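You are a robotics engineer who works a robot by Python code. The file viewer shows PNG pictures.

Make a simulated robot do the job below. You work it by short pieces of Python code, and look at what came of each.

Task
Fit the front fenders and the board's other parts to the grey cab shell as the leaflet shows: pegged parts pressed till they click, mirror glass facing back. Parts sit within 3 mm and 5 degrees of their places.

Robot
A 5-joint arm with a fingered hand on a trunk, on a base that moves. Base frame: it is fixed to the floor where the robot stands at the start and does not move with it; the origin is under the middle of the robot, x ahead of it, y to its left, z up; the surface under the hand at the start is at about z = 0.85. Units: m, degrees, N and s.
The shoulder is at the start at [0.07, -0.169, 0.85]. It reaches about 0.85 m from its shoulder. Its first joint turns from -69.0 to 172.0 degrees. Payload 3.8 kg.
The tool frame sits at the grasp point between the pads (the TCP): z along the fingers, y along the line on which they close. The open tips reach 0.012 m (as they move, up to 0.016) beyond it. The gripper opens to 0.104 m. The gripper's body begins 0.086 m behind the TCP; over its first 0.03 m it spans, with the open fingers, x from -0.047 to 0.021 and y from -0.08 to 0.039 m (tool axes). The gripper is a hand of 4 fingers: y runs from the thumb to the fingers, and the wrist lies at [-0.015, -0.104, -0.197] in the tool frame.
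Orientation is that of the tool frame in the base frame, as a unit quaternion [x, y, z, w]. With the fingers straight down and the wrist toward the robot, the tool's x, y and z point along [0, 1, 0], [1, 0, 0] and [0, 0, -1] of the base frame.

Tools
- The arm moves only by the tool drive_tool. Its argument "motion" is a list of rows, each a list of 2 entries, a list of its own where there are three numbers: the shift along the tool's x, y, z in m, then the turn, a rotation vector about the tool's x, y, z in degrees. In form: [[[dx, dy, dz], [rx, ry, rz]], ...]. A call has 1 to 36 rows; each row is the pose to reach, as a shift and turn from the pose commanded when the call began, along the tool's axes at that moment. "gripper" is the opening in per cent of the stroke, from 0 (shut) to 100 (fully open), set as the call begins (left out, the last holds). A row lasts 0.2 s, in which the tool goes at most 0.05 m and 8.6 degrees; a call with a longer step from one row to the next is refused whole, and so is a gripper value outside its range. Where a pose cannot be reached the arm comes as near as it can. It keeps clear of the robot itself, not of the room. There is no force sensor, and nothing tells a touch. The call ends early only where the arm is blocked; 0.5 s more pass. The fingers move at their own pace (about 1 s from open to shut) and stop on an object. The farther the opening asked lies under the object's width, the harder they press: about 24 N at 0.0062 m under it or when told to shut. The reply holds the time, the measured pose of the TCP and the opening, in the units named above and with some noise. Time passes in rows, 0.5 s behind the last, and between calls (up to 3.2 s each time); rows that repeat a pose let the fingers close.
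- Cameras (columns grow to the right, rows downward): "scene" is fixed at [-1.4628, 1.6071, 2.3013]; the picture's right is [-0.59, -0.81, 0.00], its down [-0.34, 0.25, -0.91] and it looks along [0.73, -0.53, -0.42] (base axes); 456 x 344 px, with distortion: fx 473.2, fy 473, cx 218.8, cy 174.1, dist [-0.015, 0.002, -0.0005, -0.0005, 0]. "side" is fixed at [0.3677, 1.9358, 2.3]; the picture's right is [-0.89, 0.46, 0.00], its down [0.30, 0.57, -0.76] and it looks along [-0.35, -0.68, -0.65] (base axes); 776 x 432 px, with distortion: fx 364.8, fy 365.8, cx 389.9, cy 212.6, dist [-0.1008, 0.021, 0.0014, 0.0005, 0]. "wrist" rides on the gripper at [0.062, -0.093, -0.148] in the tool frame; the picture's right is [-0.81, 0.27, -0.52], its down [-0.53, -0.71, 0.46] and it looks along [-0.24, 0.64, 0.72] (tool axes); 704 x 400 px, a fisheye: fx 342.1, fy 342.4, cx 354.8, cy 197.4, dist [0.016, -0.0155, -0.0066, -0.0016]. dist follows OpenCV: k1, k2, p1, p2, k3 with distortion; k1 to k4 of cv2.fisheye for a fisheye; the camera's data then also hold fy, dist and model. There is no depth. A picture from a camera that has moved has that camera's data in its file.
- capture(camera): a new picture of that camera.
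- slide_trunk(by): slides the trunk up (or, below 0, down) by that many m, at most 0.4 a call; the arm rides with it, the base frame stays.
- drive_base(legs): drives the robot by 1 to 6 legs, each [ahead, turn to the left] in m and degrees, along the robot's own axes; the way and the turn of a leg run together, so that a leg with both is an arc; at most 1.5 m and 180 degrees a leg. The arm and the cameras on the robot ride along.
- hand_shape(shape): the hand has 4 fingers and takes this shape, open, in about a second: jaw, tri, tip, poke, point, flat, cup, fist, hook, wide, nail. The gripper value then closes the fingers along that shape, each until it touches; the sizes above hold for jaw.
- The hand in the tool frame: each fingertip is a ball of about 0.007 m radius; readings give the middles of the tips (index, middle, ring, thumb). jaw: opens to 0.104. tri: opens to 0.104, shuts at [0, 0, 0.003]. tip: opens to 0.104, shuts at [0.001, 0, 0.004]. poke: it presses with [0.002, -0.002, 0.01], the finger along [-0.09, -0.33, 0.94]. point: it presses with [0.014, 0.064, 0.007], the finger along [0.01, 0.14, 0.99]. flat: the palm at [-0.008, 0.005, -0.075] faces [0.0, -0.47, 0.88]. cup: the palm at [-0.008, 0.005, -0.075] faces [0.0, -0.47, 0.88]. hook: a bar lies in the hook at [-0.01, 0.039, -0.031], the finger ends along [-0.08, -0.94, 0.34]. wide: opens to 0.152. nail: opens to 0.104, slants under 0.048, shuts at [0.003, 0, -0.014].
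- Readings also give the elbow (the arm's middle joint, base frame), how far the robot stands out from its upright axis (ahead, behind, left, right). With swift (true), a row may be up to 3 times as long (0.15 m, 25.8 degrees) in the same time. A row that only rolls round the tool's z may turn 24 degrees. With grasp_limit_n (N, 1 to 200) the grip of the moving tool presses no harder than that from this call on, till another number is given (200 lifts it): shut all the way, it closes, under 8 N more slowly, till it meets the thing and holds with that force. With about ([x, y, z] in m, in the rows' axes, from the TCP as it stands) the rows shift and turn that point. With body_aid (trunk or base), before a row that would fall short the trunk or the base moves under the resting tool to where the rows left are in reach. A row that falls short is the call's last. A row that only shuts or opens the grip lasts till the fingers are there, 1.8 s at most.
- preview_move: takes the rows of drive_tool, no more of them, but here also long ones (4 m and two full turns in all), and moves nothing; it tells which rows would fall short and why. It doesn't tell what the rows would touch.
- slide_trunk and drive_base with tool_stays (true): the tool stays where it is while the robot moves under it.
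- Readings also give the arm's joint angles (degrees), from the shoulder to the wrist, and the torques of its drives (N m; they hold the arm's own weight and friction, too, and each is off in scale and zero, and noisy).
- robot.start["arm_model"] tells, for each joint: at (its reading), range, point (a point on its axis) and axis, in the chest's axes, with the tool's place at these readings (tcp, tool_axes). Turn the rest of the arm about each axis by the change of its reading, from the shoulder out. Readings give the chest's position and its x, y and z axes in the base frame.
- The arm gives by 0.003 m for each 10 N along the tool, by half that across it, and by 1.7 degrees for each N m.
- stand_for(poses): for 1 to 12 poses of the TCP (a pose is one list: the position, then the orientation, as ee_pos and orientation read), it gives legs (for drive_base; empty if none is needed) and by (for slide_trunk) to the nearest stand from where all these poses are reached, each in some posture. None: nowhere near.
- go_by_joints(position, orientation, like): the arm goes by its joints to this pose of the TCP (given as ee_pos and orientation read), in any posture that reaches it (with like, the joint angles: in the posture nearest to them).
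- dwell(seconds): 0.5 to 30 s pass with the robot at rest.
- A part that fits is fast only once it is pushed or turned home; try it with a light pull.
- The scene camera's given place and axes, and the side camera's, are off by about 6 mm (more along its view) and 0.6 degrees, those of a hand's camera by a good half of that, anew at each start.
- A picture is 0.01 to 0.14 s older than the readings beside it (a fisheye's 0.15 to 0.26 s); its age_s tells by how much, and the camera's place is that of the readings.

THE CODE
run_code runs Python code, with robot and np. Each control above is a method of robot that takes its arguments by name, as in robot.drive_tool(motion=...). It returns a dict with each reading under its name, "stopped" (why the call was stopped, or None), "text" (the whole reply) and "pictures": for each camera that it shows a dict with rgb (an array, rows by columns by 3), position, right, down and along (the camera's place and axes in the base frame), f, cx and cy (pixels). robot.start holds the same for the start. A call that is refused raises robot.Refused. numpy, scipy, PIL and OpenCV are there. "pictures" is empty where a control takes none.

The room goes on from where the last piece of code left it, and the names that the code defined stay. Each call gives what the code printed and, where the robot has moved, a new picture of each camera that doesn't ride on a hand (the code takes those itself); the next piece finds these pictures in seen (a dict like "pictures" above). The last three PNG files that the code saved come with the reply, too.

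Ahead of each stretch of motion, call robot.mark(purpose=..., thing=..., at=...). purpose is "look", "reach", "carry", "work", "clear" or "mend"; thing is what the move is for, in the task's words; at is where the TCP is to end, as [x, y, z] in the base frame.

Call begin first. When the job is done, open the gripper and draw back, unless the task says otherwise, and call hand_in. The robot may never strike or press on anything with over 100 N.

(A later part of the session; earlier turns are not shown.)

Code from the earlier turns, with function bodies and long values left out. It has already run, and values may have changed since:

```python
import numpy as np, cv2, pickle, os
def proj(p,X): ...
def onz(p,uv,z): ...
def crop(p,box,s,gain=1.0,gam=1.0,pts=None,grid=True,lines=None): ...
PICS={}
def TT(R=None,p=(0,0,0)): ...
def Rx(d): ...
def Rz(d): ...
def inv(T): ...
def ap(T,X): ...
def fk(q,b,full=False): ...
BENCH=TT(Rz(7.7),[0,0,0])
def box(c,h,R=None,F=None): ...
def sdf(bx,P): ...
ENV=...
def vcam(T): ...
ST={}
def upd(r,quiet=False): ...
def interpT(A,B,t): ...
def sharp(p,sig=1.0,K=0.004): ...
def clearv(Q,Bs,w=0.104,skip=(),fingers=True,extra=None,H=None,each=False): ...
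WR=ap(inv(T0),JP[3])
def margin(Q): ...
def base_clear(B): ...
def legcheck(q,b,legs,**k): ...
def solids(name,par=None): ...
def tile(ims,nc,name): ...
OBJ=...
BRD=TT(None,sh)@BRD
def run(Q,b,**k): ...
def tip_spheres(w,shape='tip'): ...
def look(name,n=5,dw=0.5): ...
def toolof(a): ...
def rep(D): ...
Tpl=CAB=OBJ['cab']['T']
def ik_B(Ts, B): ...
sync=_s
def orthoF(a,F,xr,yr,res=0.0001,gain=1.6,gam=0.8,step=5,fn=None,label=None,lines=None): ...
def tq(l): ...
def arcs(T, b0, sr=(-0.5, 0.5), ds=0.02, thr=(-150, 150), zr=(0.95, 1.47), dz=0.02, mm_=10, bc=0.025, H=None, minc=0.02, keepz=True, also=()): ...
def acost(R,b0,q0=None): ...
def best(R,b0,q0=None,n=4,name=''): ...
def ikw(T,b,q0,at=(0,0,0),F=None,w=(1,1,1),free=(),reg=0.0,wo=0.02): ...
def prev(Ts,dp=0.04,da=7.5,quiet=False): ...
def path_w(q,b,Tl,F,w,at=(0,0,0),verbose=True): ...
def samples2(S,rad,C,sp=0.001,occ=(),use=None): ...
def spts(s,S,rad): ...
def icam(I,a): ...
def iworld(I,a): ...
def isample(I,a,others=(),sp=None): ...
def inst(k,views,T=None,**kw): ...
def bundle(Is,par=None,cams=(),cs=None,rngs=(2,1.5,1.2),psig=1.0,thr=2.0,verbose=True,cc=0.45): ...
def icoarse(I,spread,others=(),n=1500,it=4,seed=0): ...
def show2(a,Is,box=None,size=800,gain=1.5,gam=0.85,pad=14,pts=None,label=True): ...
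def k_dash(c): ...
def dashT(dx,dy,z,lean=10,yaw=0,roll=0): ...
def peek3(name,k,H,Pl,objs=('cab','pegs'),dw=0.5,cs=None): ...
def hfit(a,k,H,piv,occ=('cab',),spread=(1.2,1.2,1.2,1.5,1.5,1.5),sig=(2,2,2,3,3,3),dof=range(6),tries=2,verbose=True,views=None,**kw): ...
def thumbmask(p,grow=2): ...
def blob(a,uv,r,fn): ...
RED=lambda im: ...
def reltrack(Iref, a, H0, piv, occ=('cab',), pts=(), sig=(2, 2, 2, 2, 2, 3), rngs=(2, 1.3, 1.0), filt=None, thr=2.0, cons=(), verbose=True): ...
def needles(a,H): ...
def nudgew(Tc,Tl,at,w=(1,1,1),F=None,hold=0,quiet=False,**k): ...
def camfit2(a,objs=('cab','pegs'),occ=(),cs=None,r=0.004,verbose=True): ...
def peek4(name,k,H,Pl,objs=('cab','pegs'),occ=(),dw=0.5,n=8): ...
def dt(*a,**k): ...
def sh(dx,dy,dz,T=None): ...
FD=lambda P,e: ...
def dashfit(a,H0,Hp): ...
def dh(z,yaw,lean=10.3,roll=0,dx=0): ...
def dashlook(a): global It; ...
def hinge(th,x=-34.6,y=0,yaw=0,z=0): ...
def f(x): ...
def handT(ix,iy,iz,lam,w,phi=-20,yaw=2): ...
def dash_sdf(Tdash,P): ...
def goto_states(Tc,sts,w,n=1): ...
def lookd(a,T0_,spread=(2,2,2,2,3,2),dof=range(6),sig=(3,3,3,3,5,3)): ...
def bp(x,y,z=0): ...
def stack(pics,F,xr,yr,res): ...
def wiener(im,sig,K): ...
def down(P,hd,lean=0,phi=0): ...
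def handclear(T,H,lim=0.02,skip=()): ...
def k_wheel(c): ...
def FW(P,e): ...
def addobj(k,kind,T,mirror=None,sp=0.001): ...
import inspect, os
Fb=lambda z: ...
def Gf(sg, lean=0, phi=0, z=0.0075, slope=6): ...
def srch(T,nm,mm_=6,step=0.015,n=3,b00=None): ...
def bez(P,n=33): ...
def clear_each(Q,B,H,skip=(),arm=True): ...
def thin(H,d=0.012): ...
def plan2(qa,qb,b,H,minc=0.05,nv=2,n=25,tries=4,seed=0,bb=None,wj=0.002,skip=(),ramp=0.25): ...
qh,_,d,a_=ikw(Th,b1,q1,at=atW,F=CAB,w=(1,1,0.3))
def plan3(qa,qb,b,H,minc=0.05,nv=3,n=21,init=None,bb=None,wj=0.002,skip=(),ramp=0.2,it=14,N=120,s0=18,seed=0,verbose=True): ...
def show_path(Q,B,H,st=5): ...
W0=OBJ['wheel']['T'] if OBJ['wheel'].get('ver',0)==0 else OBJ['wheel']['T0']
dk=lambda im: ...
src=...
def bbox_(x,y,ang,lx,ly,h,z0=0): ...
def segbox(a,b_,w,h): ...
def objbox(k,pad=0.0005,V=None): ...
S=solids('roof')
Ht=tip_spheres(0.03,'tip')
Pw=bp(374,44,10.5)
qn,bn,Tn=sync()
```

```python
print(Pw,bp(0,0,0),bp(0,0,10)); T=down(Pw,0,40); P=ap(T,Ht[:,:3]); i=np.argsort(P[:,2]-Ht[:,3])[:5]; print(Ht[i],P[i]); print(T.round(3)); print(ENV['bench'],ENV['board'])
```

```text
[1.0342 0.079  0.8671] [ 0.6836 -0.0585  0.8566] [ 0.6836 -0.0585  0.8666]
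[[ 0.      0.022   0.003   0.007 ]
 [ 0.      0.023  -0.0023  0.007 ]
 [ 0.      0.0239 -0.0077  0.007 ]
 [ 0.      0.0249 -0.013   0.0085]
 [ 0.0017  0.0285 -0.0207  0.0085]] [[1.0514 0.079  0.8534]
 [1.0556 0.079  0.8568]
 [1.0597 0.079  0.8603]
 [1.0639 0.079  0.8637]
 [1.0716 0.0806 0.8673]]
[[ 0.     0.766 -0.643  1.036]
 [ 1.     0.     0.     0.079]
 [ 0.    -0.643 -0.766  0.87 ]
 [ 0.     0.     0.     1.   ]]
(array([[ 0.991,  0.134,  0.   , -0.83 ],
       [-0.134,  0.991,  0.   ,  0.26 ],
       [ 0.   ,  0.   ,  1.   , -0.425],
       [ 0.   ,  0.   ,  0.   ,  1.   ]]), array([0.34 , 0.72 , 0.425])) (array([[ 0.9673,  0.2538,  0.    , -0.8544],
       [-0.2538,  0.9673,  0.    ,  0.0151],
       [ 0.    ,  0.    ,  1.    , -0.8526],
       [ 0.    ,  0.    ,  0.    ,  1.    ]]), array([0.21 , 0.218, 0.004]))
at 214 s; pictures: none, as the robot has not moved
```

```python
for phi in (-58,-50,-40,40,50,58):
    for hd in range(0,360,20):
        T=down(Pw,hd,0,phi); hc=handclear(T,Ht,0.002)
        if hc: 
            if hd%60==0: print('   x',phi,hd,hc)
            continue
        R=arcs(T,bn,sr=(-0.2,0.2),ds=0.05,dz=0.03,thr=(-60,90),mm_=8)
        if len(R): print(phi,hd,T[:3,2].round(2),'xz %.2f'%T[2,0],len(R),end=' '); best(R,bn,qn,n=1)
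```

```text
-58 0 [ 0.   -0.85 -0.53] xz -0.85 5  c5.88 q [ 18.  72.  32. -83.  22.] b [ 0.193 -0.03  89.763  1.11 ] leg [-0.05  56.867] m 20
-58 20 [ 0.29 -0.8  -0.53] xz -0.85 19  c4.48 q [ -1.  62.  39. -62.  33.] b [ 0.192 -0.03  87.895  1.26 ] leg [-0.05  54.999] m 27
-58 40 [ 0.55 -0.65 -0.53] xz -0.85 28  c4.11 q [-24.  65.  54. -49.  45.] b [ 0.192 -0.03  87.162  1.29 ] leg [-0.05  54.266] m 42
-58 60 [ 0.73 -0.42 -0.53] xz -0.85 16  c4.01 q [ 13.  50.  73. -43. -14.] b [ 0.181 -0.024 58.897  1.2  ] leg [-0.05  26.001] m 61
-58 80 [ 0.84 -0.15 -0.53] xz -0.85 44  c3.10 q [  3.  50.  37.   7. -12.] b [ 0.185 -0.027 69.126  1.35 ] leg [-0.05 36.23] m 25
-58 100 [ 0.84  0.15 -0.53] xz -0.85 16  c3.45 q [-16.  63.  39.  28.   1.] b [ 0.186 -0.028 73.665  1.29 ] leg [-0.05  40.769] m 27
   x -58 120 {'leaf': -18.9}
   x -58 240 {'wall': -103.9}
   x -58 300 {'wall': -22.1}
-50 0 [ 0.   -0.77 -0.64] xz -0.77 6  c5.44 q [ 23.  69.  35. -81.  25.] b [ 0.191 -0.03  85.629  1.14 ] leg [-0.05  52.733] m 23
-50 20 [ 0.26 -0.72 -0.64] xz -0.77 20  c4.14 q [  6.  59.  35. -56.  32.] b [ 0.191 -0.03  85.024  1.29 ] leg [-0.05  52.128] m 23
-50 40 [ 0.49 -0.59 -0.64] xz -0.77 31  c3.61 q [-18.  59.  36. -32.  45.] b [ 0.193 -0.031 91.054  1.35 ] leg [-0.05  58.158] m 24
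-50 60 [ 0.66 -0.38 -0.64] xz -0.77 31  c2.61 q [ 32.  21.  63. -39. -42.] b [ 0.216  0.012 37.055  1.26 ] leg [-0.     4.159] m 44
-50 80 [ 0.75 -0.13 -0.64] xz -0.77 72  c3.20 q [-34.  92.  84. -15.  42.] b [ 0.216  0.012 58.77   1.17 ] leg [-0.    25.874] m 32
-50 100 [ 0.75  0.13 -0.64] xz -0.77 35  c3.57 q [-27.  72.  45.  28.  18.] b [ 0.187 -0.028 74.258  1.26 ] leg [-0.05  41.362] m 33
   x -50 120 {'leaf': -16.7}
   x -50 180 {'leaf': -1.4}
   x -50 240 {'wall': -89.5}
   x -50 300 {'wall': -7.3}
-40 0 [ 0.   -0.64 -0.77] xz -0.64 11  c4.98 q [ 28.  63.  32. -73.  29.] b [ 0.189 -0.029 81.255  1.2  ] leg [-0.05  48.359] m 20
-40 20 [ 0.22 -0.6  -0.77] xz -0.64 22  c3.93 q [ 18.  55.  39. -55.  25.] b [ 0.187 -0.028 75.937  1.29 ] leg [-0.05  43.041] m 27
-40 40 [ 0.41 -0.49 -0.77] xz -0.64 33  c2.76 q [ 18.  43.  63. -51.   1.] b [ 0.216  0.012 56.864  1.29 ] leg [-0.    23.968] m 51
-40 60 [ 0.56 -0.32 -0.77] xz -0.64 16  c3.40 q [-32.  63.  38.  -5.  52.] b [ 0.192 -0.03  89.153  1.35 ] leg [-0.05  56.257] m 26
-40 80 [ 0.63 -0.11 -0.77] xz -0.64 71  c3.05 q [-42. 101.  78.  -3.  59.] b [ 0.216  0.012 58.065  1.17 ] leg [-0.    25.169] m 24
-40 100 [ 0.63  0.11 -0.77] xz -0.64 34  c2.99 q [-37.  99.  67.  24.  44.] b [ 0.216  0.012 57.596  1.14 ] leg [-0.  24.7] m 29
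   x -40 120 {'leaf': -20.8}
   x -40 180 {'wall': 0.7, 'leaf': -2.5}
   x -40 240 {'wall': -69.0}
   x 40 0 {'leaf': -9.4}
   x 40 60 {'leaf': -26.0}
   x 40 120 {'wall': -81.1}
   x 40 180 {'wall': -33.9}
   x 40 240 {'p_F20': -1.1}
40 280 [ 0.63  0.11 -0.77] xz 0.64 24  c4.11 q [ 13.  53.  33. -64. 152.] b [ 0.189 -0.029 79.867  1.32 ] leg [-0.05  46.971] m 20
40 300 [ 0.56  0.32 -0.77] xz 0.64 35  c2.98 q [  2.  52.  32. -42. 148.] b [ 0.189 -0.029 80.038  1.369] leg [-0.05  47.142] m 20
40 320 [ 0.41  0.49 -0.77] xz 0.64 33  c2.39 q [ 12.  42.  61. -42. 111.] b [ 0.216  0.012 53.88   1.32 ] leg [-0.    20.984] m 49
40 340 [ 0.22  0.6  -0.77] xz 0.64 15  c4.20 q [-31.  65.  39.  -0. 157.] b [ 0.19  -0.029 82.639  1.32 ] leg [-0.05  49.743] m 15
   x 50 0 {'leaf': -27.3, 'board': -0.3}
   x 50 60 {'leaf': -23.9, 'board': -0.3}
   x 50 120 {'wall': -102.3, 'board': -0.9}
   x 50 180 {'wall': -36.9, 'board': -0.9, 'p_F20': 1.1}
   x 50 240 {'board': -0.9, 'p_F20': -9.9, 'p_F21': -1.0}
   x 50 300 {'board': -0.9}
   x 58 0 {'bench': -1.3, 'leaf': -37.4, 'board': -6.7}
   x 58 60 {'bench': -1.3, 'leaf': -26.3, 'board': -6.7}
   x 58 120 {'bench': -1.3, 'wall': -116.0, 'board': -8.0}
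   x 58 180 {'bench': -1.3, 'wall': -38.9, 'board': -8.0, 'p_F20': 1.2}
   x 58 240 {'bench': -1.3, 'board': -8.0, 'p_F20': -11.0, 'p_F21': -0.9}
   x 58 300 {'bench': -1.3, 'board': -8.0, 'p_F21': -0.3}
at 214 s; pictures: none, as the robot has not moved
```

```python
for hd in range(30,111,10):
    T=down(Pw,hd,0,-57); R=arcs(T,bn,sr=(0,0),dz=0.01,thr=(-60,90),mm_=10,H=Ht[Ht[:,2]<-0.1],minc=0.003)
    print(hd,len(R),end=' '); best(R,bn,qn,n=2)
```

```text
30 0  none
40 0  none
50 5  c3.73 q [  3.  59.  87. -60.   3.] b [ 0.216  0.012 60.063  1.17 ] leg [ 0.    27.167] m 55
 c3.78 q [  7.  57.  87. -61.  -1.] b [ 0.216  0.012 58.744  1.16 ] leg [ 0.    25.848] m 54
60 4  c3.19 q [ 14.  44.  82. -47. -20.] b [ 0.216  0.012 50.962  1.2  ] leg [ 0.    18.066] m 62
 c3.21 q [ 18.  40.  82. -49. -26.] b [ 0.216  0.012 48.249  1.19 ] leg [ 0.    15.353] m 62
70 24  c1.55 q [ 19.  32.  44.  -7. -35.] b [ 0.216  0.012 50.213  1.369] leg [ 0.    17.317] m 32
 c2.06 q [ 20.  32.  44.  -7. -35.] b [ 0.216  0.012 50.153  1.37 ] leg [ 0.    17.257] m 32
80 15  c3.65 q [-31.  99.  92. -22.  41.] b [ 0.216  0.012 54.217  1.1  ] leg [ 0.    21.321] m 35
 c3.69 q [-32. 102.  92. -22.  44.] b [ 0.216  0.012 53.422  1.09 ] leg [ 0.    20.526] m 34
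90 0  none
100 0  none
110 0  none
at 214 s; pictures: none, as the robot has not moved
```

```python
Tp=down(Pw,70,0,-57); bP=bn.copy(); bP[2]+=17.3
qP=ikw(Tp,bP,np.array([19,32,44,-7,-35.]))[0]
Thv=TT(None,[-0.035,0.005,0.06])@Tp; qH,_,d,a_=ikw(Thv,bP,qP); print(qH.round(1),d,a_,proj(vcam(fk(qH,bP)),Pw))
Qp=plan3(qn,qH,bP,tip_spheres(0.05,'tip')); show_path(Qp,bP,Ht); print(legcheck(qn,bn,[[0,17.3]],H=Ht))
print(prev([fk(q,bn) for q in Qp]))
```

```text
[  7.1  37.5  73.3 -26.2 -25.9] 0.00031806275805740204 [0.1391 0.7082 0.5442] [[270.6854 259.6289]]
plan cost 0.99 len 0.60 (direct 0.37) minclear 0.046 mid 0.050 margin 10 self 0.123
[[-36.    137.     93.     57.     65.      0.751   0.173   1.192   0.046]
 [-31.    116.     89.     51.     53.      0.823   0.151   1.179   0.068]
 [-22.     98.     86.     41.     41.      0.891   0.138   1.183   0.116]
 [-11.     82.     83.     30.     30.      0.959   0.128   1.196   0.152]
 [  1.     68.     78.     19.     20.      1.022   0.117   1.195   0.095]
 [ 11.     56.     73.      8.     11.      1.068   0.111   1.162   0.053]
 [ 16.     47.     67.     -3.      2.      1.083   0.113   1.096   0.054]
 [ 16.     41.     66.    -14.    -10.      1.061   0.11    1.009   0.065]
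 [  7.     38.     73.    -26.    -26.      0.996   0.085   0.929   0.052]]
len 0.60 {'wall': 0.0539, 'shelf': 0.0407, 'c_fpL': 0.0496, 'c_brkL': 0.0522, 'p_F20': 0.0565, 'p_F21': 0.0577, 'p_m2': 0.0527} self 0.123 margin 10
({'shelf': 0.0406}, 0.03, array([ 0.2156,  0.0117, 50.196 ,  1.3687]))
23 every row is in reach
True
at 214 s; pictures: scene, side
```

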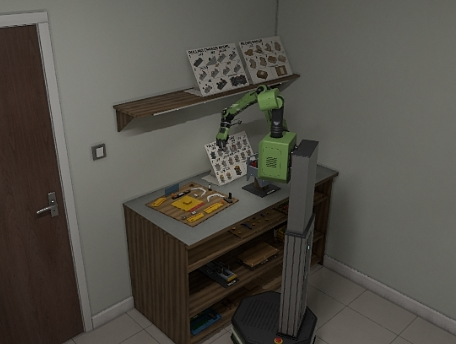

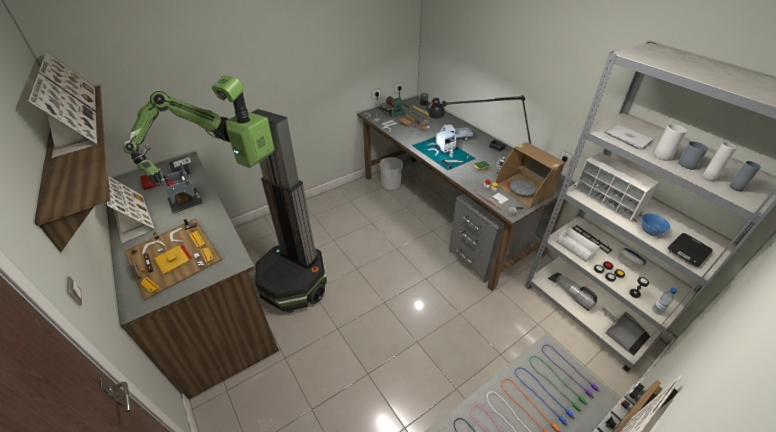

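```python
Thv=TT(None,[-0.035,0.005,0.085])@Tp; qH,_,d,a_=ikw(Thv,bP,qP)
Qp=plan3(qn,qH,bP,tip_spheres(0.05,'tip'),init=np.array([[-25,105,105,35,55],[-8,65,108,0,25],[5,45,92,-25,-10]]),minc=0.045,s0=12,it=18); show_path(Qp,bP,Ht)
ok=prev([fk(q,bn) for q in Qp])
if ok and clear_each(Qp,np.tile(bP,(41,1)),Ht)[0].min()>0.035:
    robot.mark(purpose='mend',thing='steering wheel',at=[float(x) for x in Tp[:3,3].round(3)])
    upd(robot.drive_base(legs=[[0,17.3]]))
    qn2,bn,Tn=sync(); print(qn2.round(1),bn)
    r=run(Qp+np.linspace(1,0,41)[:,None]*(qh-qn),bn,gripper=50)
    a=look('w78',n=8,dw=0.5)
    tile([crop(sharp(PICS['w78']),(0,0,704,400),2,1.3,0.9,grid=False)],1,'a.png')
```

```text
plan cost 0.83 len 0.41 (direct 0.35) minclear 0.045 mid 0.045 margin 10 self 0.127
[[-36.    137.     93.     57.     65.      0.751   0.173   1.192   0.046]
 [-33.    118.    101.     41.     51.      0.765   0.171   1.148   0.106]
 [-31.     96.    108.     22.     37.      0.772   0.172   1.101   0.189]
 [-29.     76.    113.      4.     24.      0.78    0.168   1.061   0.108]
 [-26.     60.    115.    -11.      9.      0.794   0.158   1.026   0.054]
 [-20.     48.    112.    -21.     -4.      0.819   0.147   0.996   0.045]
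 [-13.     42.    105.    -27.    -16.      0.863   0.136   0.974   0.049]
 [ -4.     40.     94.    -30.    -24.      0.927   0.117   0.963   0.047]
 [  6.     39.     78.    -30.    -24.      0.996   0.085   0.954   0.049]]
len 0.41 {'shelf': 0.0407, 'c_fpL': 0.045, 'c_brkL': 0.0474} self 0.127 margin 10
18 every row is in reach
t 215.5 stop None tcp [0.7483, 0.1765, 1.1925] q [-36.2 137.1  93.7  56.9  65.3] b [ 0.2159  0.0117 50.4328  1.3696] w 0.0 tq [12.66  7.91 -0.82  0.56  0.02]
[-36.4 137.   93.2  57.4  65. ] [ 0.2159  0.0117 50.2661  1.3696]
rows 18 t 220.9 q [  6.1  39.4  78.8 -31.2 -24.1] z 1.3696 w 0.0499 tq [ 8.7  10.79  6.98  0.77 -0.01] err [-2.2  1.7 -0.6] [-0.2  0.1  0. ]
at 221 s; pictures: scene, side, a.png
```

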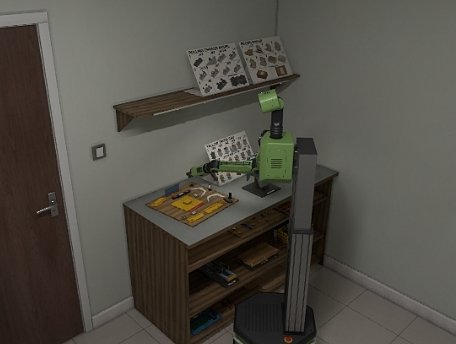

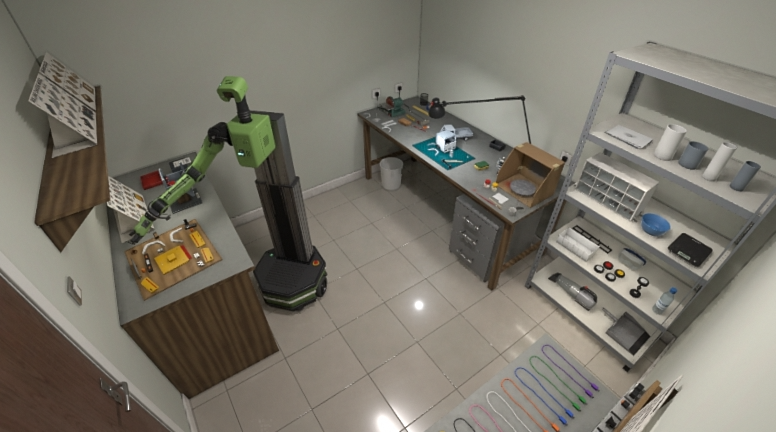

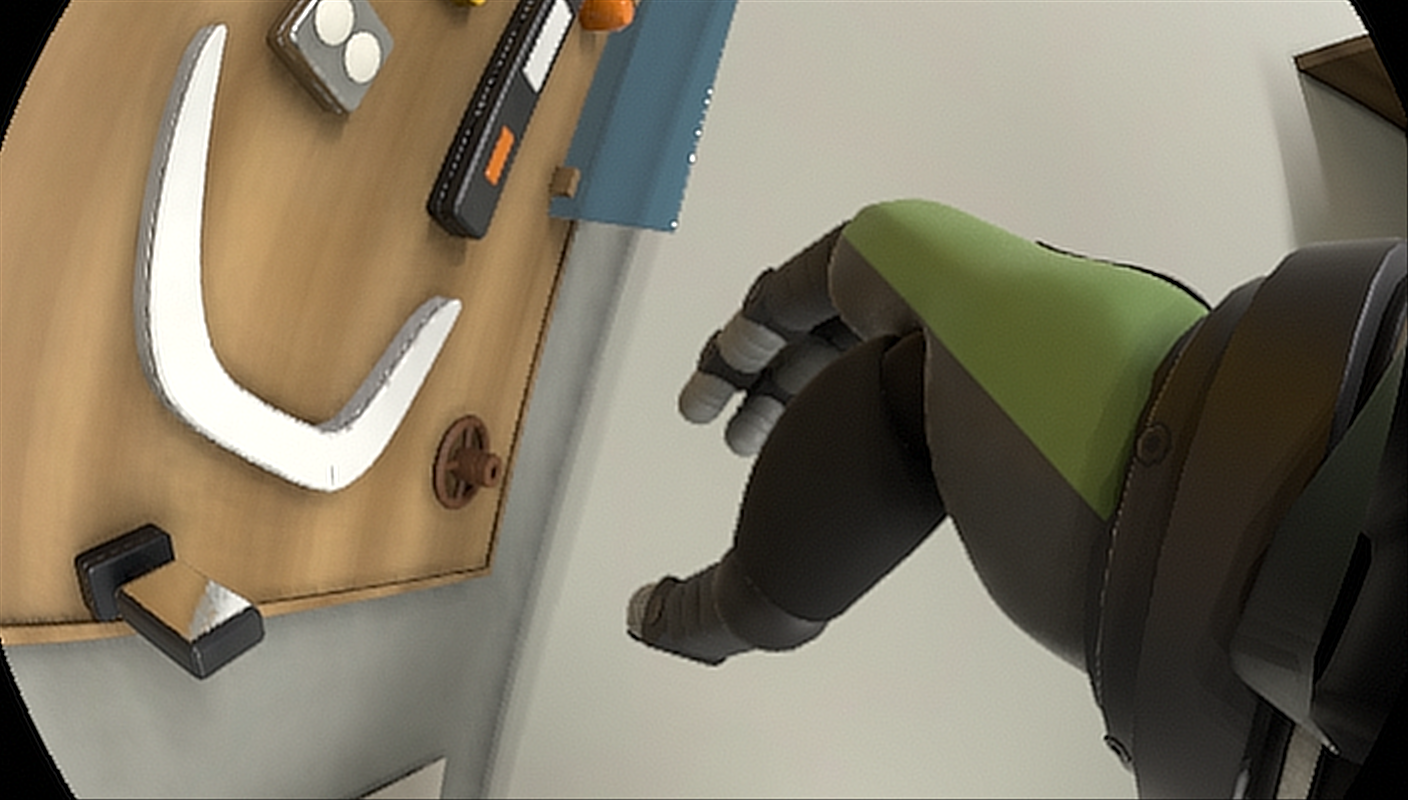

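```python
a='w78'; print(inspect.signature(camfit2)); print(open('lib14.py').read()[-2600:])
tile([crop(sharp(PICS[a]),(205,198,265,262),14,1.6,0.85,grid=False), orthoF(a,Fb(2.5),(340,410),(20,90),res=0.00008,gain=1.6,gam=0.85,step=10)],2,'a.png')
```

```text
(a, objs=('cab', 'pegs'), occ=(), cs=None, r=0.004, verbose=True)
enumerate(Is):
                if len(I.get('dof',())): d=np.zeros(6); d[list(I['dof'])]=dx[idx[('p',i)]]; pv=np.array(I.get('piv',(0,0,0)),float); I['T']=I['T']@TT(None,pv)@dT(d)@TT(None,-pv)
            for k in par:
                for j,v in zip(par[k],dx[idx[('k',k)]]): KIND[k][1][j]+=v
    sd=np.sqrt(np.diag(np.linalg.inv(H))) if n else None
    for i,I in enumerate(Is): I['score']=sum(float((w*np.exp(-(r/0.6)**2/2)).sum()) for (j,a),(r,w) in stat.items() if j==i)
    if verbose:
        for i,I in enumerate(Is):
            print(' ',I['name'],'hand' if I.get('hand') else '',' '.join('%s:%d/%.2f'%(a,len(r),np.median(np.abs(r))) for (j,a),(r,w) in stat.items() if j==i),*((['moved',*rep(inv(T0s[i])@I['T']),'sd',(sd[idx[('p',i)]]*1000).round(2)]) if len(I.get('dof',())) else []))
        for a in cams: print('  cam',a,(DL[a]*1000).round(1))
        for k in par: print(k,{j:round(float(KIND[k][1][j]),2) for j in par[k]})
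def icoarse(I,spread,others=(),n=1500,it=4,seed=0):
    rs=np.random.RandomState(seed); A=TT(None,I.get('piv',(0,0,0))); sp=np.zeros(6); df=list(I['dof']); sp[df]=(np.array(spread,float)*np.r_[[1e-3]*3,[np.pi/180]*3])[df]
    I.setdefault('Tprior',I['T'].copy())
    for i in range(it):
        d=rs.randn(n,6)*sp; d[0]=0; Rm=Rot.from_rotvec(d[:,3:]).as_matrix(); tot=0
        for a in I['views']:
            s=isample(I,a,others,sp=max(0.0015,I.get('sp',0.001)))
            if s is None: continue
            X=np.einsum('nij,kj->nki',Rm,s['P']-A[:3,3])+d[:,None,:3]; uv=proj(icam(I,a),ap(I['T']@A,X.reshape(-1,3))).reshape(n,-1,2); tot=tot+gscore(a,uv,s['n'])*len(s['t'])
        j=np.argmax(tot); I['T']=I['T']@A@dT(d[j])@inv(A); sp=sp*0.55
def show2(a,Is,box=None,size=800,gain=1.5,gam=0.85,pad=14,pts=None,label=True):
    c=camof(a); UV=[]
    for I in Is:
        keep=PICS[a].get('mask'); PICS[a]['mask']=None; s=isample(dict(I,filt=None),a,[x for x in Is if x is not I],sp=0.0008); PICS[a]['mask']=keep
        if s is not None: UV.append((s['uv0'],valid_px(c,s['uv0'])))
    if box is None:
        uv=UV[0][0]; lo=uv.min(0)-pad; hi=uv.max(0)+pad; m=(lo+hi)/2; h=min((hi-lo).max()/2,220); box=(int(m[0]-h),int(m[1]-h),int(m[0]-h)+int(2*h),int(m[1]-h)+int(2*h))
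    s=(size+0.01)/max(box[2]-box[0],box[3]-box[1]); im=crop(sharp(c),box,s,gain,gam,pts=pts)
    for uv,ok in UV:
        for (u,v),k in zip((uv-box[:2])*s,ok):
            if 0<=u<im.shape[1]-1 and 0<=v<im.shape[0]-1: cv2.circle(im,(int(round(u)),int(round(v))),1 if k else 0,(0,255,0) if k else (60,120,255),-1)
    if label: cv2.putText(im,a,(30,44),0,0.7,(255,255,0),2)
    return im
at 221 s; pictures: a.png
```

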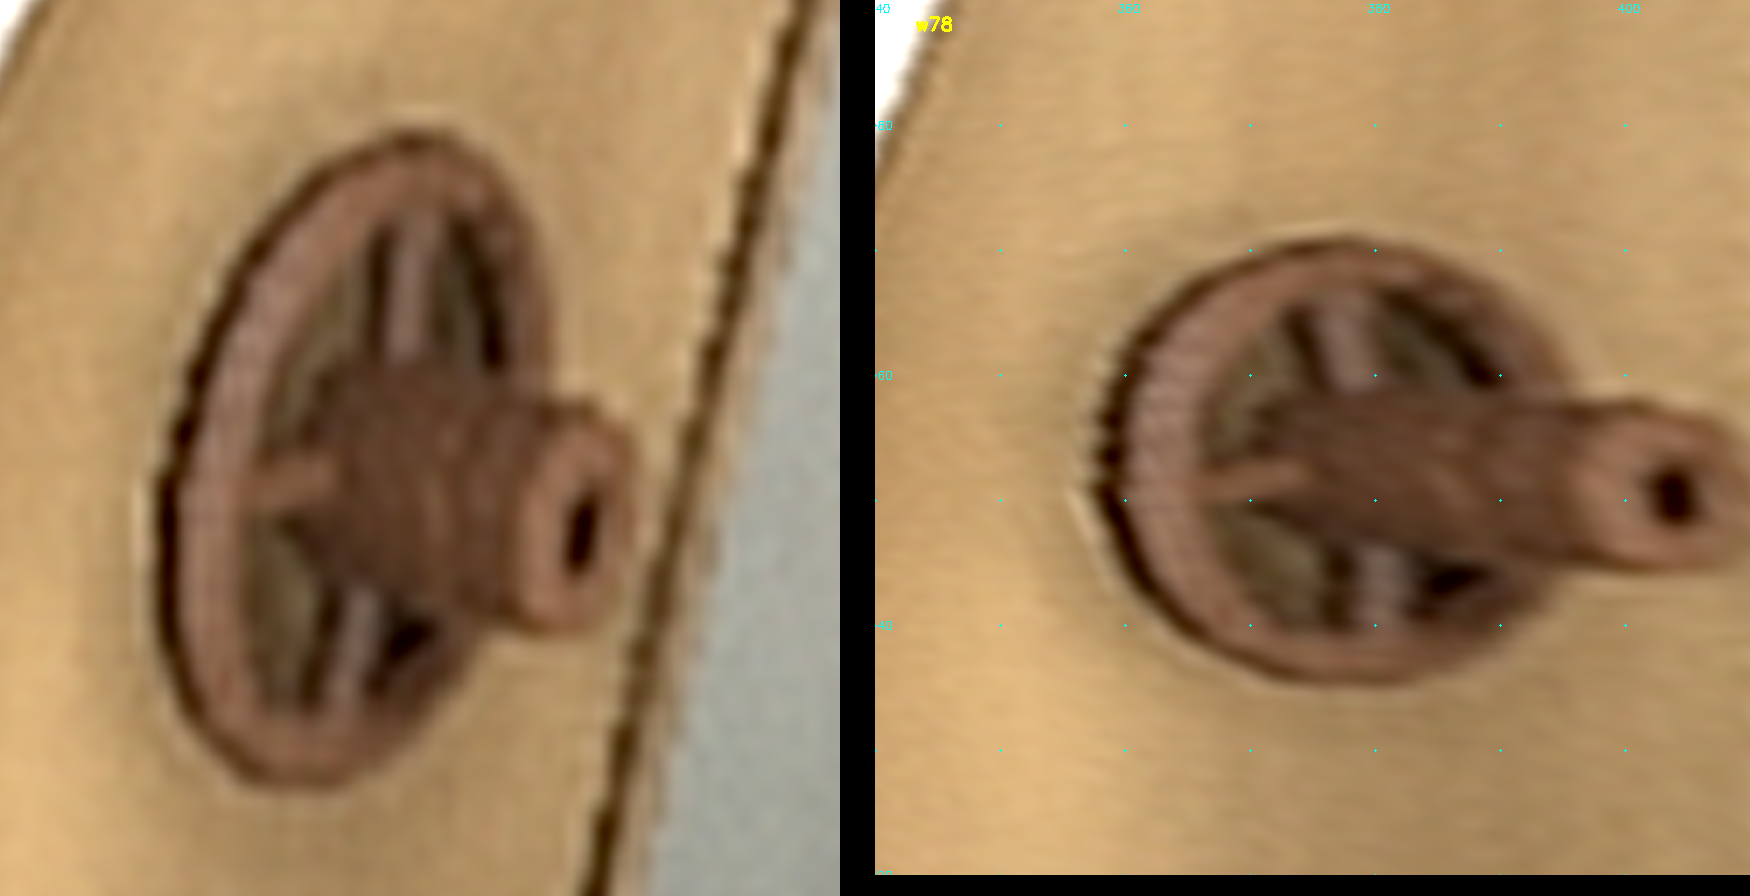

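```python
a='w78'
camfit2(a,objs=('bumper','hl2'))
Iw=inst('wheel',[a],TT(BRD[:3,:3]@Rz(9)@Rx(180),bp(378.3,53,16.1)),dof=(0,1,5),sig=(3,3,3,5,5,8),piv=(0,0,0.0139))
icoarse(Iw,(2,2,0,0,0,4)); bundle([Iw]); print((ap(inv(BRD),Iw['T'][:3,3])*1000).round(1),np.degrees(np.arctan2(Iw['T'][1,0],Iw['T'][0,0])))
tile([show2(a,[Iw],size=700)],1,'a.png')
Pw=Iw['T'][:3,3].copy(); Pw[2]=0.8566+0.0115
qn,bn,Tn=sync()
for hd,phi in ((24,-57),(30,-57),(36,-57),(108,-55),(114,-55),(294,45)):
    T=down(Pw,hd,0,phi); R=arcs(T,bn,sr=(-0.12,0.12),ds=0.02,dz=0.02,thr=(-60,90),mm_=10)
    print(hd,phi,handclear(T,Ht,0.02),len(R)); best(R,bn,qn,n=3)
```

```text
cam w78 coarse 0.82 [-1.7  0.8  0.4 -2.   0.2  0.7] [101, 31]
  wheel  w78:247/0.41 moved [-3.28  0.91  0.  ] [ 0.    0.   -8.21] sd [ 0.17  0.12 22.27]
[375.2  51.6  16.1] 31.90950224322427
24 -57 {'bench': 11.2, 'board': 4.6, 'p_roof': 16.0, 'p_F20': 12.8} 39
 c3.44 q [ -1.  62.  48. -65.  31.] b [ 0.195 -0.043 85.676  1.25 ] leg [-0.06  35.459] m 36
 c3.50 q [  0.  63.  52. -68.  29.] b [ 0.194 -0.043 83.66   1.23 ] leg [-0.06  33.443] m 40
 c3.54 q [ -0.  62.  35. -58.  33.] b [ 0.191 -0.062 91.368  1.27 ] leg [-0.08 41.15] m 23
30 -57 {'bench': 11.2, 'board': 4.6, 'p_roof': 16.0, 'p_F20': 12.8} 47
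 c3.34 q [ -7.  62.  50. -59.  34.] b [ 0.195 -0.043 85.823  1.27 ] leg [-0.06  35.605] m 38
 c3.39 q [ -5.  63.  55. -63.  31.] b [ 0.193 -0.042 83.403  1.25 ] leg [-0.06  33.185] m 43
 c3.44 q [ -3.  64.  58. -65.  28.] b [ 0.192 -0.042 81.328  1.23 ] leg [-0.06 31.11] m 46
36 -57 {'bench': 11.2, 'board': 4.6, 'p_hl2': 18.8, 'p_roof': 18.0, 'p_F20': 13.0} 48
 c3.32 q [-12.  64.  56. -56.  35.] b [ 0.194 -0.043 84.219  1.27 ] leg [-0.06  34.001] m 44
 c3.34 q [ -9.  64.  60. -59.  31.] b [ 0.193 -0.042 81.573  1.25 ] leg [-0.06  31.355] m 48
 c3.36 q [ -0.  64.  72. -68.  20.] b [ 0.198 -0.023 73.315  1.19 ] leg [-0.04  23.098] m 47
108 -55 {'bench': 11.2, 'leaf': 14.6, 'board': 4.6, 'p_F20': 11.0} 27
 c3.12 q [-23.  68.  40.  37.   6.] b [ 0.198 -0.023 74.258  1.27 ] leg [-0.04  24.041] m 28
 c3.15 q [-24.  71.  46.  33.   9.] b [ 0.197 -0.023 71.718  1.25 ] leg [-0.04  21.501] m 34
 c3.21 q [-25.  74.  51.  31.  11.] b [ 0.197 -0.023 69.594  1.23 ] leg [-0.04  19.376] m 39
114 -55 {'bench': 11.2, 'leaf': 1.3, 'board': 4.6, 'p_F20': 10.7} 0
 none
294 45 {'bench': 11.1, 'board': 4.5, 'p_F20': 8.4, 'p_F21': 11.1} 64
 c3.82 q [ 10.  55.  85. -84. 137.] b [ 0.217  0.012 59.684  1.17 ] leg [0.    9.466] m 31
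 c3.91 q [ 13.  55.  86. -86. 134.] b [ 0.217  0.012 58.709  1.15 ] leg [0.    8.491] m 29
 c4.23 q [  4.  56.  74. -75. 145.] b [ 0.206 -0.005 65.55   1.23 ] leg [-0.02  15.333] m 27
at 221 s; pictures: a.png
```

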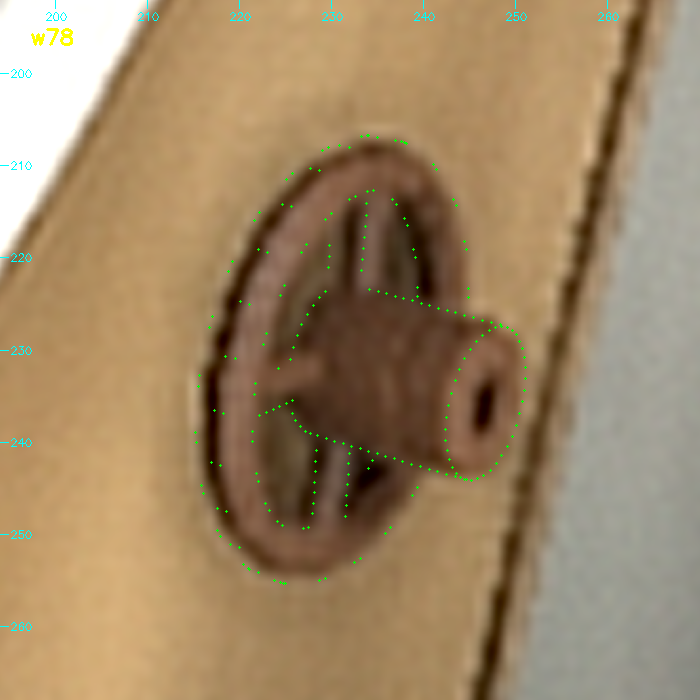

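```python
src='''
def hclear_v(Ts,H,skip=()):
    P=np.einsum('nij,mj->nmi',Ts[:,:3,:3],H[:,:3])+Ts[:,None,:3,3]; d=np.full(len(Ts),0.2)
    for k,v in ENV.items():
        if k not in skip: d=np.minimum(d,(sdf(v,P)-H[:,3]).min(1))
    return d
'''
open('lib16.py','a').write(src); exec(src)
T1=down(Pw,28,0,-57); R1=arcs(T1,bn,sr=(-0.12,0.12),ds=0.02,dz=0.02,thr=(-60,90),mm_=15); o=np.argsort(acost(R1,bn,qn))[:12]
HsT=tip_spheres(0.045,'tip'); Hs3=tip_spheres(0.045,'tri')
X,Y=np.meshgrid(np.arange(20,405,15),np.arange(20,420,15)); XY=np.c_[X.ravel(),Y.ravel()]; PW=np.array([bp(x,y,14) for x,y in XY])
fr=np.array([min(sdf(v,P) for k,v in ENV.items() if k not in('board','bench')) for P in PW])>0.038; XY=XY[fr]; PW=PW[fr]; print(len(XY))
hds=np.arange(0,360,4.); res=[]
for i in o:
    b=R1[i,5:9]; q1_=R1[i,:5]
    T2=np.array([down(np.zeros(3),h,0,50) for h in hds]); T3=np.array([down(np.zeros(3),h,0,-47)@TT(Rz(-10)) for h in hds])
    A2=np.repeat(T2[None],len(PW),0); A2[...,:3,3]+=PW[:,None]; A3=np.repeat(T3[None],len(PW),0); A3[...,:3,3]+=PW[:,None]; A2=A2.reshape(-1,4,4); A3=A3.reshape(-1,4,4)
    Q2,g2=ik_B(A2,b); Q3,g3=ik_B(A3,b); k=np.where((np.abs(g2)<4)&(np.abs(g3)<25)&(margin(Q2)>8)&(margin(Q3)>8))[0]
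    if len(k)==0: continue
    c2=hclear_v(A2[k],HsT,skip=('board','bench')); c3=hclear_v(A3[k],Hs3,skip=('board','bench')); k=k[(c2>0.008)&(c3>0.008)]
    for j in k: res.append((abs(g2[j])/10+abs(g3[j])/10+np.abs(Q2[j]-q1_).max()/90+np.abs(Q3[j]-Q2[j]).max()/90,i,XY[j//len(hds)],hds[j%len(hds)],Q2[j].round(0),g2[j].round(1),Q3[j].round(0),g3[j].round(1)))
res.sort(key=lambda x:x[0])
for x in res[:12]: print(round(x[0],2),R1[x[1]].round(2)[[0,1,2,3,4,8,9,10]],*x[2:])
```

```text
44
3.47 [ -4.99  60.88  34.85 -52.68  36.21   1.29  -0.08  42.27] [185 395] 44.0 [-30.  67.  64.  23. 132.] -0.6 [  1.  51.  80. -88.  29.] -11.1
3.6 [ -1.04  62.03  34.01 -53.82  32.62   1.27  -0.1   42.4 ] [185 395] 44.0 [-30.  70.  64.  22. 135.] -1.2 [  5.  50.  77. -89.  26.] -11.1
3.61 [ -4.99  60.88  34.85 -52.68  36.21   1.29  -0.08  42.27] [185 395] 48.0 [-30.  69.  59.  29. 131.] -2.8 [ -1.  51.  82. -86.  27.] -10.0
3.7 [ -4.99  60.88  34.85 -52.68  36.21   1.29  -0.08  42.27] [185 410] 40.0 [-28.  66.  68.  15. 133.] -0.3 [  4.  49.  74. -90.  31.] -14.3
3.72 [ -1.04  62.03  34.01 -53.82  32.62   1.27  -0.1   42.4 ] [185 395] 48.0 [-30.  72.  59.  29. 134.] -3.3 [  4.  51.  80. -87.  24.] -9.8
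3.78 [ -4.99  60.88  34.85 -52.68  36.21   1.29  -0.08  42.27] [200 410] 36.0 [-27.  66.  67.  12. 134.] -0.2 [  8.  48.  66. -89.  31.] -15.2
3.82 [ -4.99  60.88  34.85 -52.68  36.21   1.29  -0.08  42.27] [185 410] 44.0 [-29.  68.  63.  22. 133.] -2.2 [  2.  50.  77. -88.  29.] -13.2
3.87 [ -4.99  60.88  34.85 -52.68  36.21   1.29  -0.08  42.27] [185 410] 36.0 [-28.  65.  72.   9. 133.] 1.4 [  6.  48.  70. -92.  33.] -15.3
3.87 [ -4.99  60.88  34.85 -52.68  36.21   1.29  -0.08  42.27] [200 410] 40.0 [-28.  67.  63.  19. 134.] -2.0 [  6.  49.  70. -87.  30.] -14.1
3.92 [ -1.04  62.03  34.01 -53.82  32.62   1.27  -0.1   42.4 ] [185 410] 40.0 [-28.  70.  68.  15. 137.] -1.1 [  9.  49.  71. -90.  28.] -14.6
3.93 [ -3.55  61.95  41.64 -57.38  33.32   1.27  -0.08  39.1 ] [185 395] 44.0 [-30.  71.  68.  20. 134.] -2.1 [  3.  50.  81. -91.  27.] -13.7
3.94 [ -4.99  60.88  34.85 -52.68  36.21   1.29  -0.08  42.27] [215 410] 32.0 [-26.  65.  66.   9. 136.] -0.2 [ 12.  48.  58. -87.  32.] -16.7
at 221 s; pictures: none, as the robot has not moved
```

```python
X,Y=np.meshgrid(np.arange(-140,405,15),np.arange(-100,560,15)); XY=np.c_[X.ravel(),Y.ravel()]; onb_=(XY[:,0]>22)&(XY[:,0]<392)&(XY[:,1]>22)&(XY[:,1]<408); offb=(XY[:,0]<-35)|(XY[:,1]<-35)|(XY[:,1]>470)
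XY=XY[onb_|offb]; zz=np.where(onb_[onb_|offb],14,14-6.6); PW=np.array([bp(x,y,z) for (x,y),z in zip(XY,zz)])
fr=np.array([min(sdf(v,P) for k,v in ENV.items() if k not in('board','bench')) for P in PW])>0.028; fr&=ap(inv(BENCH),PW)[:,0]>0.56; XY=XY[fr]; PW=PW[fr]; print(len(XY))
hds=np.arange(0,360,5.); res=[]
for i in o[:8]:
    b=R1[i,5:9]; q1_=R1[i,:5]
    T2=np.array([down(np.zeros(3),h,0,50) for h in hds]); T3=np.array([down(np.zeros(3),h,0,-47)@TT(Rz(-10)) for h in hds])
    A2=np.repeat(T2[None],len(PW),0); A2[...,:3,3]+=PW[:,None]; A3=np.repeat(T3[None],len(PW),0); A3[...,:3,3]+=PW[:,None]; A2=A2.reshape(-1,4,4); A3=A3.reshape(-1,4,4)
    Q2,g2=ik_B(A2,b); k=np.where((np.abs(g2)<3)&(margin(Q2)>8))[0]
    if len(k)==0: continue
    c2=hclear_v(A2[k],HsT,skip=('board','bench')); c3=hclear_v(A3[k],Hs3,skip=('board','bench')); k=k[(c2>0.006)&(c3>0.006)]
    k=k[clearv(Q2[k],np.tile(b,(len(k),1)),H=np.array([[*WR,0.04]]))>0.03]
    for j in k:
        ths=np.arange(-70,21,2.); B=np.tile(b,(len(ths),1)); B[:,2]+=ths; Q3,g3=ik_B(A3[j],B); m=(np.abs(g3)<2)&(margin(Q3)>8)&(base_clear(B)>0.025)
        if not m.any(): continue
        n=np.where(m)[0]; n=n[np.argmin(np.abs(g3[n]))]
        res.append((np.linalg.norm(A2[j][:3,3]-Pw)/0.3+max(ths[n],0)/20+np.abs(Q2[j]-q1_).max()/90+np.abs(Q3[n]-Q2[j]).max()/90,i,XY[j//len(hds)],hds[j%len(hds)],Q2[j].round(0),g2[j].round(1),ths[n],Q3[n].round(0),g3[n].round(1)))
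res.sort(key=lambda x:x[0]); print(len(res))
for x in res[:14]: print(round(x[0],2),R1[x[1]].round(2)[[8,9,10]],*x[2:])
```

```text
425
51
3.94 [ 1.29 -0.08 42.27] [205 395] 40.0 [-28.  67.  62.  21. 134.] -1.0 8.0 [  3.  51.  75. -86.  28.] -0.3
3.95 [ 1.29 -0.08 42.27] [175 395] 50.0 [-31.  69.  60.  30. 130.] -2.6 6.0 [ -4.  52.  88. -86.  27.] -1.2
3.95 [ 1.29 -0.08 42.27] [190 395] 40.0 [-29.  66.  67.  18. 133.] 0.8 8.0 [  1.  51.  79. -89.  30.] -0.5
3.95 [ 1.29 -0.08 42.27] [175 395] 40.0 [-29.  65.  71.  14. 132.] 2.3 8.0 [ -0.  51.  82. -92.  31.] -0.9
3.99 [ 1.29 -0.08 42.27] [190 395] 45.0 [-29.  68.  61.  25. 132.] -1.7 8.0 [ -1.  51.  82. -86.  27.] 0.9
4.0 [ 1.29 -0.08 42.27] [190 395] 35.0 [-28.  64.  72.  10. 133.] 2.9 10.0 [  3.  51.  76. -91.  32.] 1.1
4.0 [ 1.29 -0.08 42.27] [175 395] 45.0 [-30.  67.  66.  22. 131.] 0.1 8.0 [ -3.  51.  85. -89.  29.] 0.3
4.01 [ 1.29 -0.08 42.27] [205 395] 35.0 [-27.  65.  67.  13. 134.] 1.3 10.0 [  5.  51.  72. -89.  30.] 1.1
4.12 [ 1.27 -0.08 39.1 ] [175 395] 40.0 [-30.  69.  75.  12. 134.] 0.6 10.0 [  2.  51.  85. -94.  29.] -0.5
4.12 [ 1.27 -0.08 39.1 ] [190 395] 40.0 [-29.  70.  70.  15. 135.] -0.9 10.0 [  3.  52.  81. -91.  27.] -0.2
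4.14 [ 1.27 -0.08 39.1 ] [205 395] 40.0 [-29.  71.  65.  18. 136.] -2.6 10.0 [  5.  52.  78. -89.  26.] 0.0
4.16 [ 1.27 -0.08 39.1 ] [175 395] 45.0 [-31.  71.  70.  20. 134.] -1.5 10.0 [ -0.  51.  88. -91.  26.] 0.9
4.2 [ 1.27 -0.08 39.1 ] [175 395] 35.0 [-29.  67.  80.   5. 135.] 2.3 12.0 [  3.  51.  82. -96.  31.] 1.1
4.21 [ 1.27 -0.08 39.1 ] [190 395] 35.0 [-29.  68.  75.   8. 136.] 0.9 12.0 [  5.  52.  78. -94.  29.] 1.3
at 221 s; pictures: none, as the robot has not moved
```

```python
def seq(hd1,cands,rolls=(0,),n=5):
    res=[]
    for row in cands:
        b=row[5:9]; q1_=row[:5]
        T2=np.array([down(np.zeros(3),h,0,50) for h in hds]); T3=np.array([down(np.zeros(3),h,0,-47)@TT(Rz(-10)) for h in hds])
        A2=np.repeat(T2[None],len(PW),0); A2[...,:3,3]+=PW[:,None]; A3=np.repeat(T3[None],len(PW),0); A3[...,:3,3]+=PW[:,None]; A2=A2.reshape(-1,4,4); A3=A3.reshape(-1,4,4)
        Q2,g2=ik_B(A2,b); k=np.where((np.abs(g2)<3)&(margin(Q2)>8))[0]
        if len(k)==0: continue
        c2=hclear_v(A2[k],HsT,skip=('board','bench')); c3=hclear_v(A3[k],Hs3,skip=('board','bench')); k=k[(c2>0.006)&(c3>0.006)]
        if len(k)==0: continue
        k=k[clearv(Q2[k],np.tile(b,(len(k),1)),H=np.array([[*WR,0.04]]))>0.03]
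        for j in k:
            ths=np.arange(-70,41,2.); B=np.tile(b,(len(ths),1)); B[:,2]+=ths; Q3,g3=ik_B(A3[j],B); m=(np.abs(g3)<2)&(margin(Q3)>8)&(base_clear(B)>0.022)
            if not m.any(): continue
            n_=np.where(m)[0]; n_=n_[np.argmin(np.abs(g3[n_]))]
            res.append((np.linalg.norm(A2[j][:3,3]-Pw)/0.3+max(ths[n_],0)/20+np.abs(Q2[j]-q1_).max()/90+np.abs(Q3[n_]-Q2[j]).max()/90+acost(row[None],bn,qn)[0],row,XY[j//len(hds)],hds[j%len(hds)],Q2[j].round(0),g2[j].round(1),ths[n_],Q3[n_].round(0),g3[n_].round(1)))
    res.sort(key=lambda x:x[0]); print(hd1,len(res))
    for x in res[:n]: print(round(x[0],2),x[1].round(2)[[8,9,10]],*x[2:])
    return res
RS={}
for hd1 in (70,50,40,100):
    R1=arcs(down(Pw,hd1,0,-57),bn,sr=(-0.12,0.12),ds=0.02,dz=0.02,thr=(-60,90),mm_=15); o=np.argsort(acost(R1,bn,qn))[:10]; RS[hd1]=seq(hd1,R1[o])
```

```text
70 0
50 0
40 34
7.48 [ 1.29 -0.08 38.82] [175 395] 35.0 [-28.  65.  76.   6. 132.] 0.2 12.0 [  2.  51.  78. -94.  33.] -1.0
7.49 [ 1.29 -0.08 38.82] [190 395] 35.0 [-27.  66.  71.   9. 134.] -1.3 12.0 [  4.  51.  75. -91.  32.] -0.8
7.5 [ 1.29 -0.08 38.82] [205 395] 35.0 [-27.  67.  67.  12. 135.] -2.9 12.0 [  5.  51.  71. -88.  30.] -0.8
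7.53 [ 1.29 -0.08 38.82] [175 395] 40.0 [-29.  67.  71.  14. 132.] -1.8 12.0 [ -0.  51.  82. -91.  31.] 0.1
7.66 [ 1.27 -0.06 33.28] [175 395] 35.0 [-29.  69.  82.   3. 134.] -2.1 16.0 [  1.  51.  86. -98.  31.] 0.7
100 4
7.82 [ 1.27 -0.08 25.3 ] [-65 200] 90.0 [-57.  84.  93.  45. 102.] -0.5 -32.0 [-22. -15. 134. -60. -84.] -0.3
8.45 [ 1.31 -0.06 26.98] [100 530] 15.0 [  7.  20.  86. -36.  86.] 2.4 40.0 [  17.   48.   49. -101.   48.] -1.1
8.48 [ 1.31 -0.06 26.98] [115 530] 15.0 [  6.  25.  83. -35.  93.] -2.4 40.0 [ 18.  49.  44. -98.  47.] -1.8
9.24 [ 1.29 -0.08 27.54] [-50 320] 60.0 [-44.  66. 105.   8. 112.] -2.5 40.0 [ -57.   61.  132. -105.   76.] -0.6
at 221 s; pictures: none, as the robot has not moved
```

```python
def p2list(row,phi2=45):
    b=row[5:9]; T2=np.array([down(np.zeros(3),h,0,phi2) for h in hds]); A2=np.repeat(T2[None],len(PW),0); A2[...,:3,3]+=PW[:,None]; A2=A2.reshape(-1,4,4)
    Q2,g2=ik_B(A2,b); k=np.where((np.abs(g2)<2.5)&(margin(Q2)>8))[0]
    if len(k): k=k[hclear_v(A2[k],HsT,skip=('board','bench'))>0.006]
    if len(k): k=k[clearv(Q2[k],np.tile(b,(len(k),1)),H=np.array([[*WR,0.04]]))>0.03]
    return [(j//len(hds),hds[j%len(hds)],Q2[j]) for j in k]
R1=arcs(down(Pw,70,0,-57),bn,sr=(0,0),dz=0.02,thr=(-60,90),mm_=15); row=best(R1,bn,qn,n=1)
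L=p2list(row); print(len(L))
for ip,h,q in L[::max(1,len(L)//25)]: print(XY[ip],h,q.round(0))
```

```text
c0.43 q [ 22.  30.  44.  -8. -37.] b [ 0.217  0.012 48.797  1.37 ] leg [ 0.    -1.421] m 32
114
[-95  35] 30.0 [-58.  48.  98.  22.  90.]
[-95  65] 30.0 [-57.  48. 102.  16.  89.]
[-95  80] 25.0 [-56.  42. 105.  11.  88.]
[-65  80] 25.0 [-53.  46. 103.  10.  91.]
[-95  95] 25.0 [-55.  42. 107.   8.  87.]
[-80  95] 30.0 [-54.  48. 104.  11.  90.]
[-50  95] 25.0 [-51.  47. 103.   8.  93.]
[-80 110] 20.0 [-52.  38. 109.   2.  87.]
[-50 110] 15.0 [-48.  36. 108.  -1.  89.]
[-95 125] 20.0 [-53.  35. 111.   0.  84.]
[-80 125] 25.0 [-52.  42. 108.   3.  88.]
[-50 125] 15.0 [-47.  35. 109.  -4.  88.]
[-65 140] 15.0 [-48.  32. 111.  -6.  85.]
[-50 140] 20.0 [-47.  40. 109.  -3.  89.]
[-65 155] 10.0 [-46.  25. 113. -11.  81.]
[-80 170] 10.0 [-47.  21. 115. -12.  78.]
[-50 170] 10.0 [-43.  25. 113. -13.  82.]
[-65 185] 10.0 [-44.  22. 115. -15.  78.]
[-65 200] 5.0 [-42.  12. 116. -18.  72.]
[-80 215] 5.0 [-42.   8. 117. -18.  68.]
[-50 215] 5.0 [-39.  12. 115. -21.  72.]
[-65 230] 5.0 [-39.   8. 116. -21.  67.]
[-65 245] 5.0 [-38.   5. 116. -22.  65.]
[-65 275] 5.0 [-35.  -0. 115. -24.  59.]
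[-65 305] 5.0 [-32.  -6. 114. -26.  53.]
[-65 335] 5.0 [-30. -12. 112. -26.  47.]
[-50 365] 10.0 [-24.  -8. 109. -30.  49.]
[250 485] 5.0 [ 36.  -0.  36. -16.  58.]
[100 530] 15.0 [ 15. -12.  68. -29.  45.]
at 221 s; pictures: none, as the robot has not moved
```

```python
b1_=row[5:9]; out=[]
for ip,h,q in L[::6]:
    for dh,ph in ((0,-47),(0,-25),(180,47),(180,25)):
        T3=down(PW[ip],h+dh,0,ph); hc=hclear_v(T3[None],Hs3 if abs(ph)>40 else HsT,skip=('board','bench'))[0]
        if hc<0.004: continue
        R=arcs(T3,b1_,sr=(-0.3,0.3),ds=0.05,dz=0.04,thr=(-60,60),mm_=10)
        if len(R): c=acost(R,b1_,q); i=np.argmin(c); out.append((c[i],XY[ip],h,dh,ph,R[i,:5].round(0),R[i,8:].round(2)))
out.sort(key=lambda x:x[0])
for x in out[:22]: print(round(x[0],2),*x[1:])
```

```text
3.45 [-50  95] 25.0 0 -25 [-42.  48. 116. -93.  89.] [ 1.37 -0.2  46.25]
3.76 [-65  80] 25.0 0 -25 [-35.  46. 113. -94.  83.] [ 1.37 -0.25 45.63]
3.87 [-65 125] 20.0 0 -25 [-48.  44. 121. -99. 100.] [ 1.37 -0.15 52.23]
3.88 [-65 140] 15.0 0 -25 [ -53.   42.  124. -101.  106.] [ 1.37 -0.1  54.04]
3.95 [-80  65] 30.0 0 -25 [-34.  47. 112. -91.  81.] [ 1.37 -0.3  47.54]
3.96 [-65 110] 20.0 0 -25 [-51.  45. 122. -97. 102.] [ 1.37 -0.15 52.16]
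4.05 [-95  35] 30.0 0 -25 [-43.  49. 116. -91.  89.] [ 1.37 -0.3  49.32]
4.12 [-80  95] 20.0 0 -25 [ -43.   44.  120. -100.   95.] [ 1.37 -0.2  50.07]
4.14 [-80 155] 15.0 0 -25 [ -53.   39.  125. -103.  109.] [ 1.37 -0.1  58.4 ]
4.58 [-95 125] 20.0 0 -25 [ -42.   41.  120. -104.   97.] [ 1.37 -0.2  54.91]
4.77 [-65 200] 5.0 0 -25 [-27.  31.  92. -97. 101.] [ 1.47 -0.15 59.19]
4.84 [-65 215] 5.0 0 -25 [-25.  31.  91. -98. 100.] [ 1.47 -0.15 59.74]
4.93 [-80 170] 10.0 0 -25 [ -37.   34.  106. -101.  102.] [ 1.43 -0.15 58.93]
5.02 [-80 185] 10.0 0 -25 [ -35.   33.  105. -102.  101.] [ 1.43 -0.15 59.27]
5.33 [-65 230] 5.0 0 -25 [ -15.   33.   90. -104.   92.] [ 1.43 -0.2  56.82]
5.4 [-65 260] 5.0 0 -25 [ -11.   33.   86. -105.   92.] [ 1.43 -0.2  58.74]
5.64 [-65 125] 20.0 180 25 [  33.    4.   27. -104. -147.] [ 1.47 -0.1  -0.92]
6.11 [-95  35] 30.0 180 25 [  32.   12.   27. -102. -157.] [ 1.47 -0.2   6.06]
at 221 s; pictures: none, as the robot has not moved
```

```python
qn,bn,Tn=sync(); ST['bb']=bn.copy(); Tc=fk(qH,bn); print(rep(inv(Tn)@Tc))
dT_=Tc@inv(toolof('w78')); print(rep(inv(Tc)@dT_@Tc))
Pw=Iw['T'][:3,3].copy(); Pw[2]=0.8566+0.0118
best_=None
for hd in np.arange(66,75,0.5):
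    T=dT_@down(Pw,hd,0,-57); q,_,d,e=ikw(T,bn,qP,at=(0,0,0.0035))
    if best_ is None or np.linalg.norm(e)<best_[0]: best_=(np.linalg.norm(e),hd,q,T)
print(best_[:3]); hd1=best_[1]; T1=best_[3]; at3=(0,0,0.0035)
Tl=[interpT(Tc,TT(None,[-0.004,0,0.02])@T1,t) for t in np.linspace(0.2,1,5)]+[TT(None,[0,0,z])@T1 for z in (0.010,0.004)]
Q=path_w(qH,bn,Tl,CAB,(1,1,1),at=at3); Ht=tip_spheres(0.03,'tip'); print(clearv(Q,bn,H=Ht,each=True)); print(prev([fk(q,bn) for q in Q]))
```

```text
(array([-1.84, -0.73,  4.14]), array([-0.08, -0.21,  0.2 ]))
(array([-2.49,  0.34,  2.48]), array([-0.16, -0.19,  0.11]))
(np.float64(0.12522419584546537), np.float64(70.0), array([ 20.5615,  31.8355,  43.331 ,  -6.9432, -35.4013]))
end q [ 20.   32.1  45.   -8.1 -35. ] mm 0.00 deg [0.02 0.05 0.05]
{'bench': 0.0163, 'board': 0.0097, 'wind': 0.0478, 'c_fpL': 0.0489, 'c_brkL': 0.0487, 'p_bumper': 0.0315, 'p_F10': 0.0288, 'p_F11': 0.0236, 'p_F12': 0.0374, 'p_F20': 0.0208, 'p_F21': 0.0252, 'p_F22': 0.0327, 'p_m2': 0.0288}
4 every row is in reach
True
at 221 s; pictures: scene, side
```

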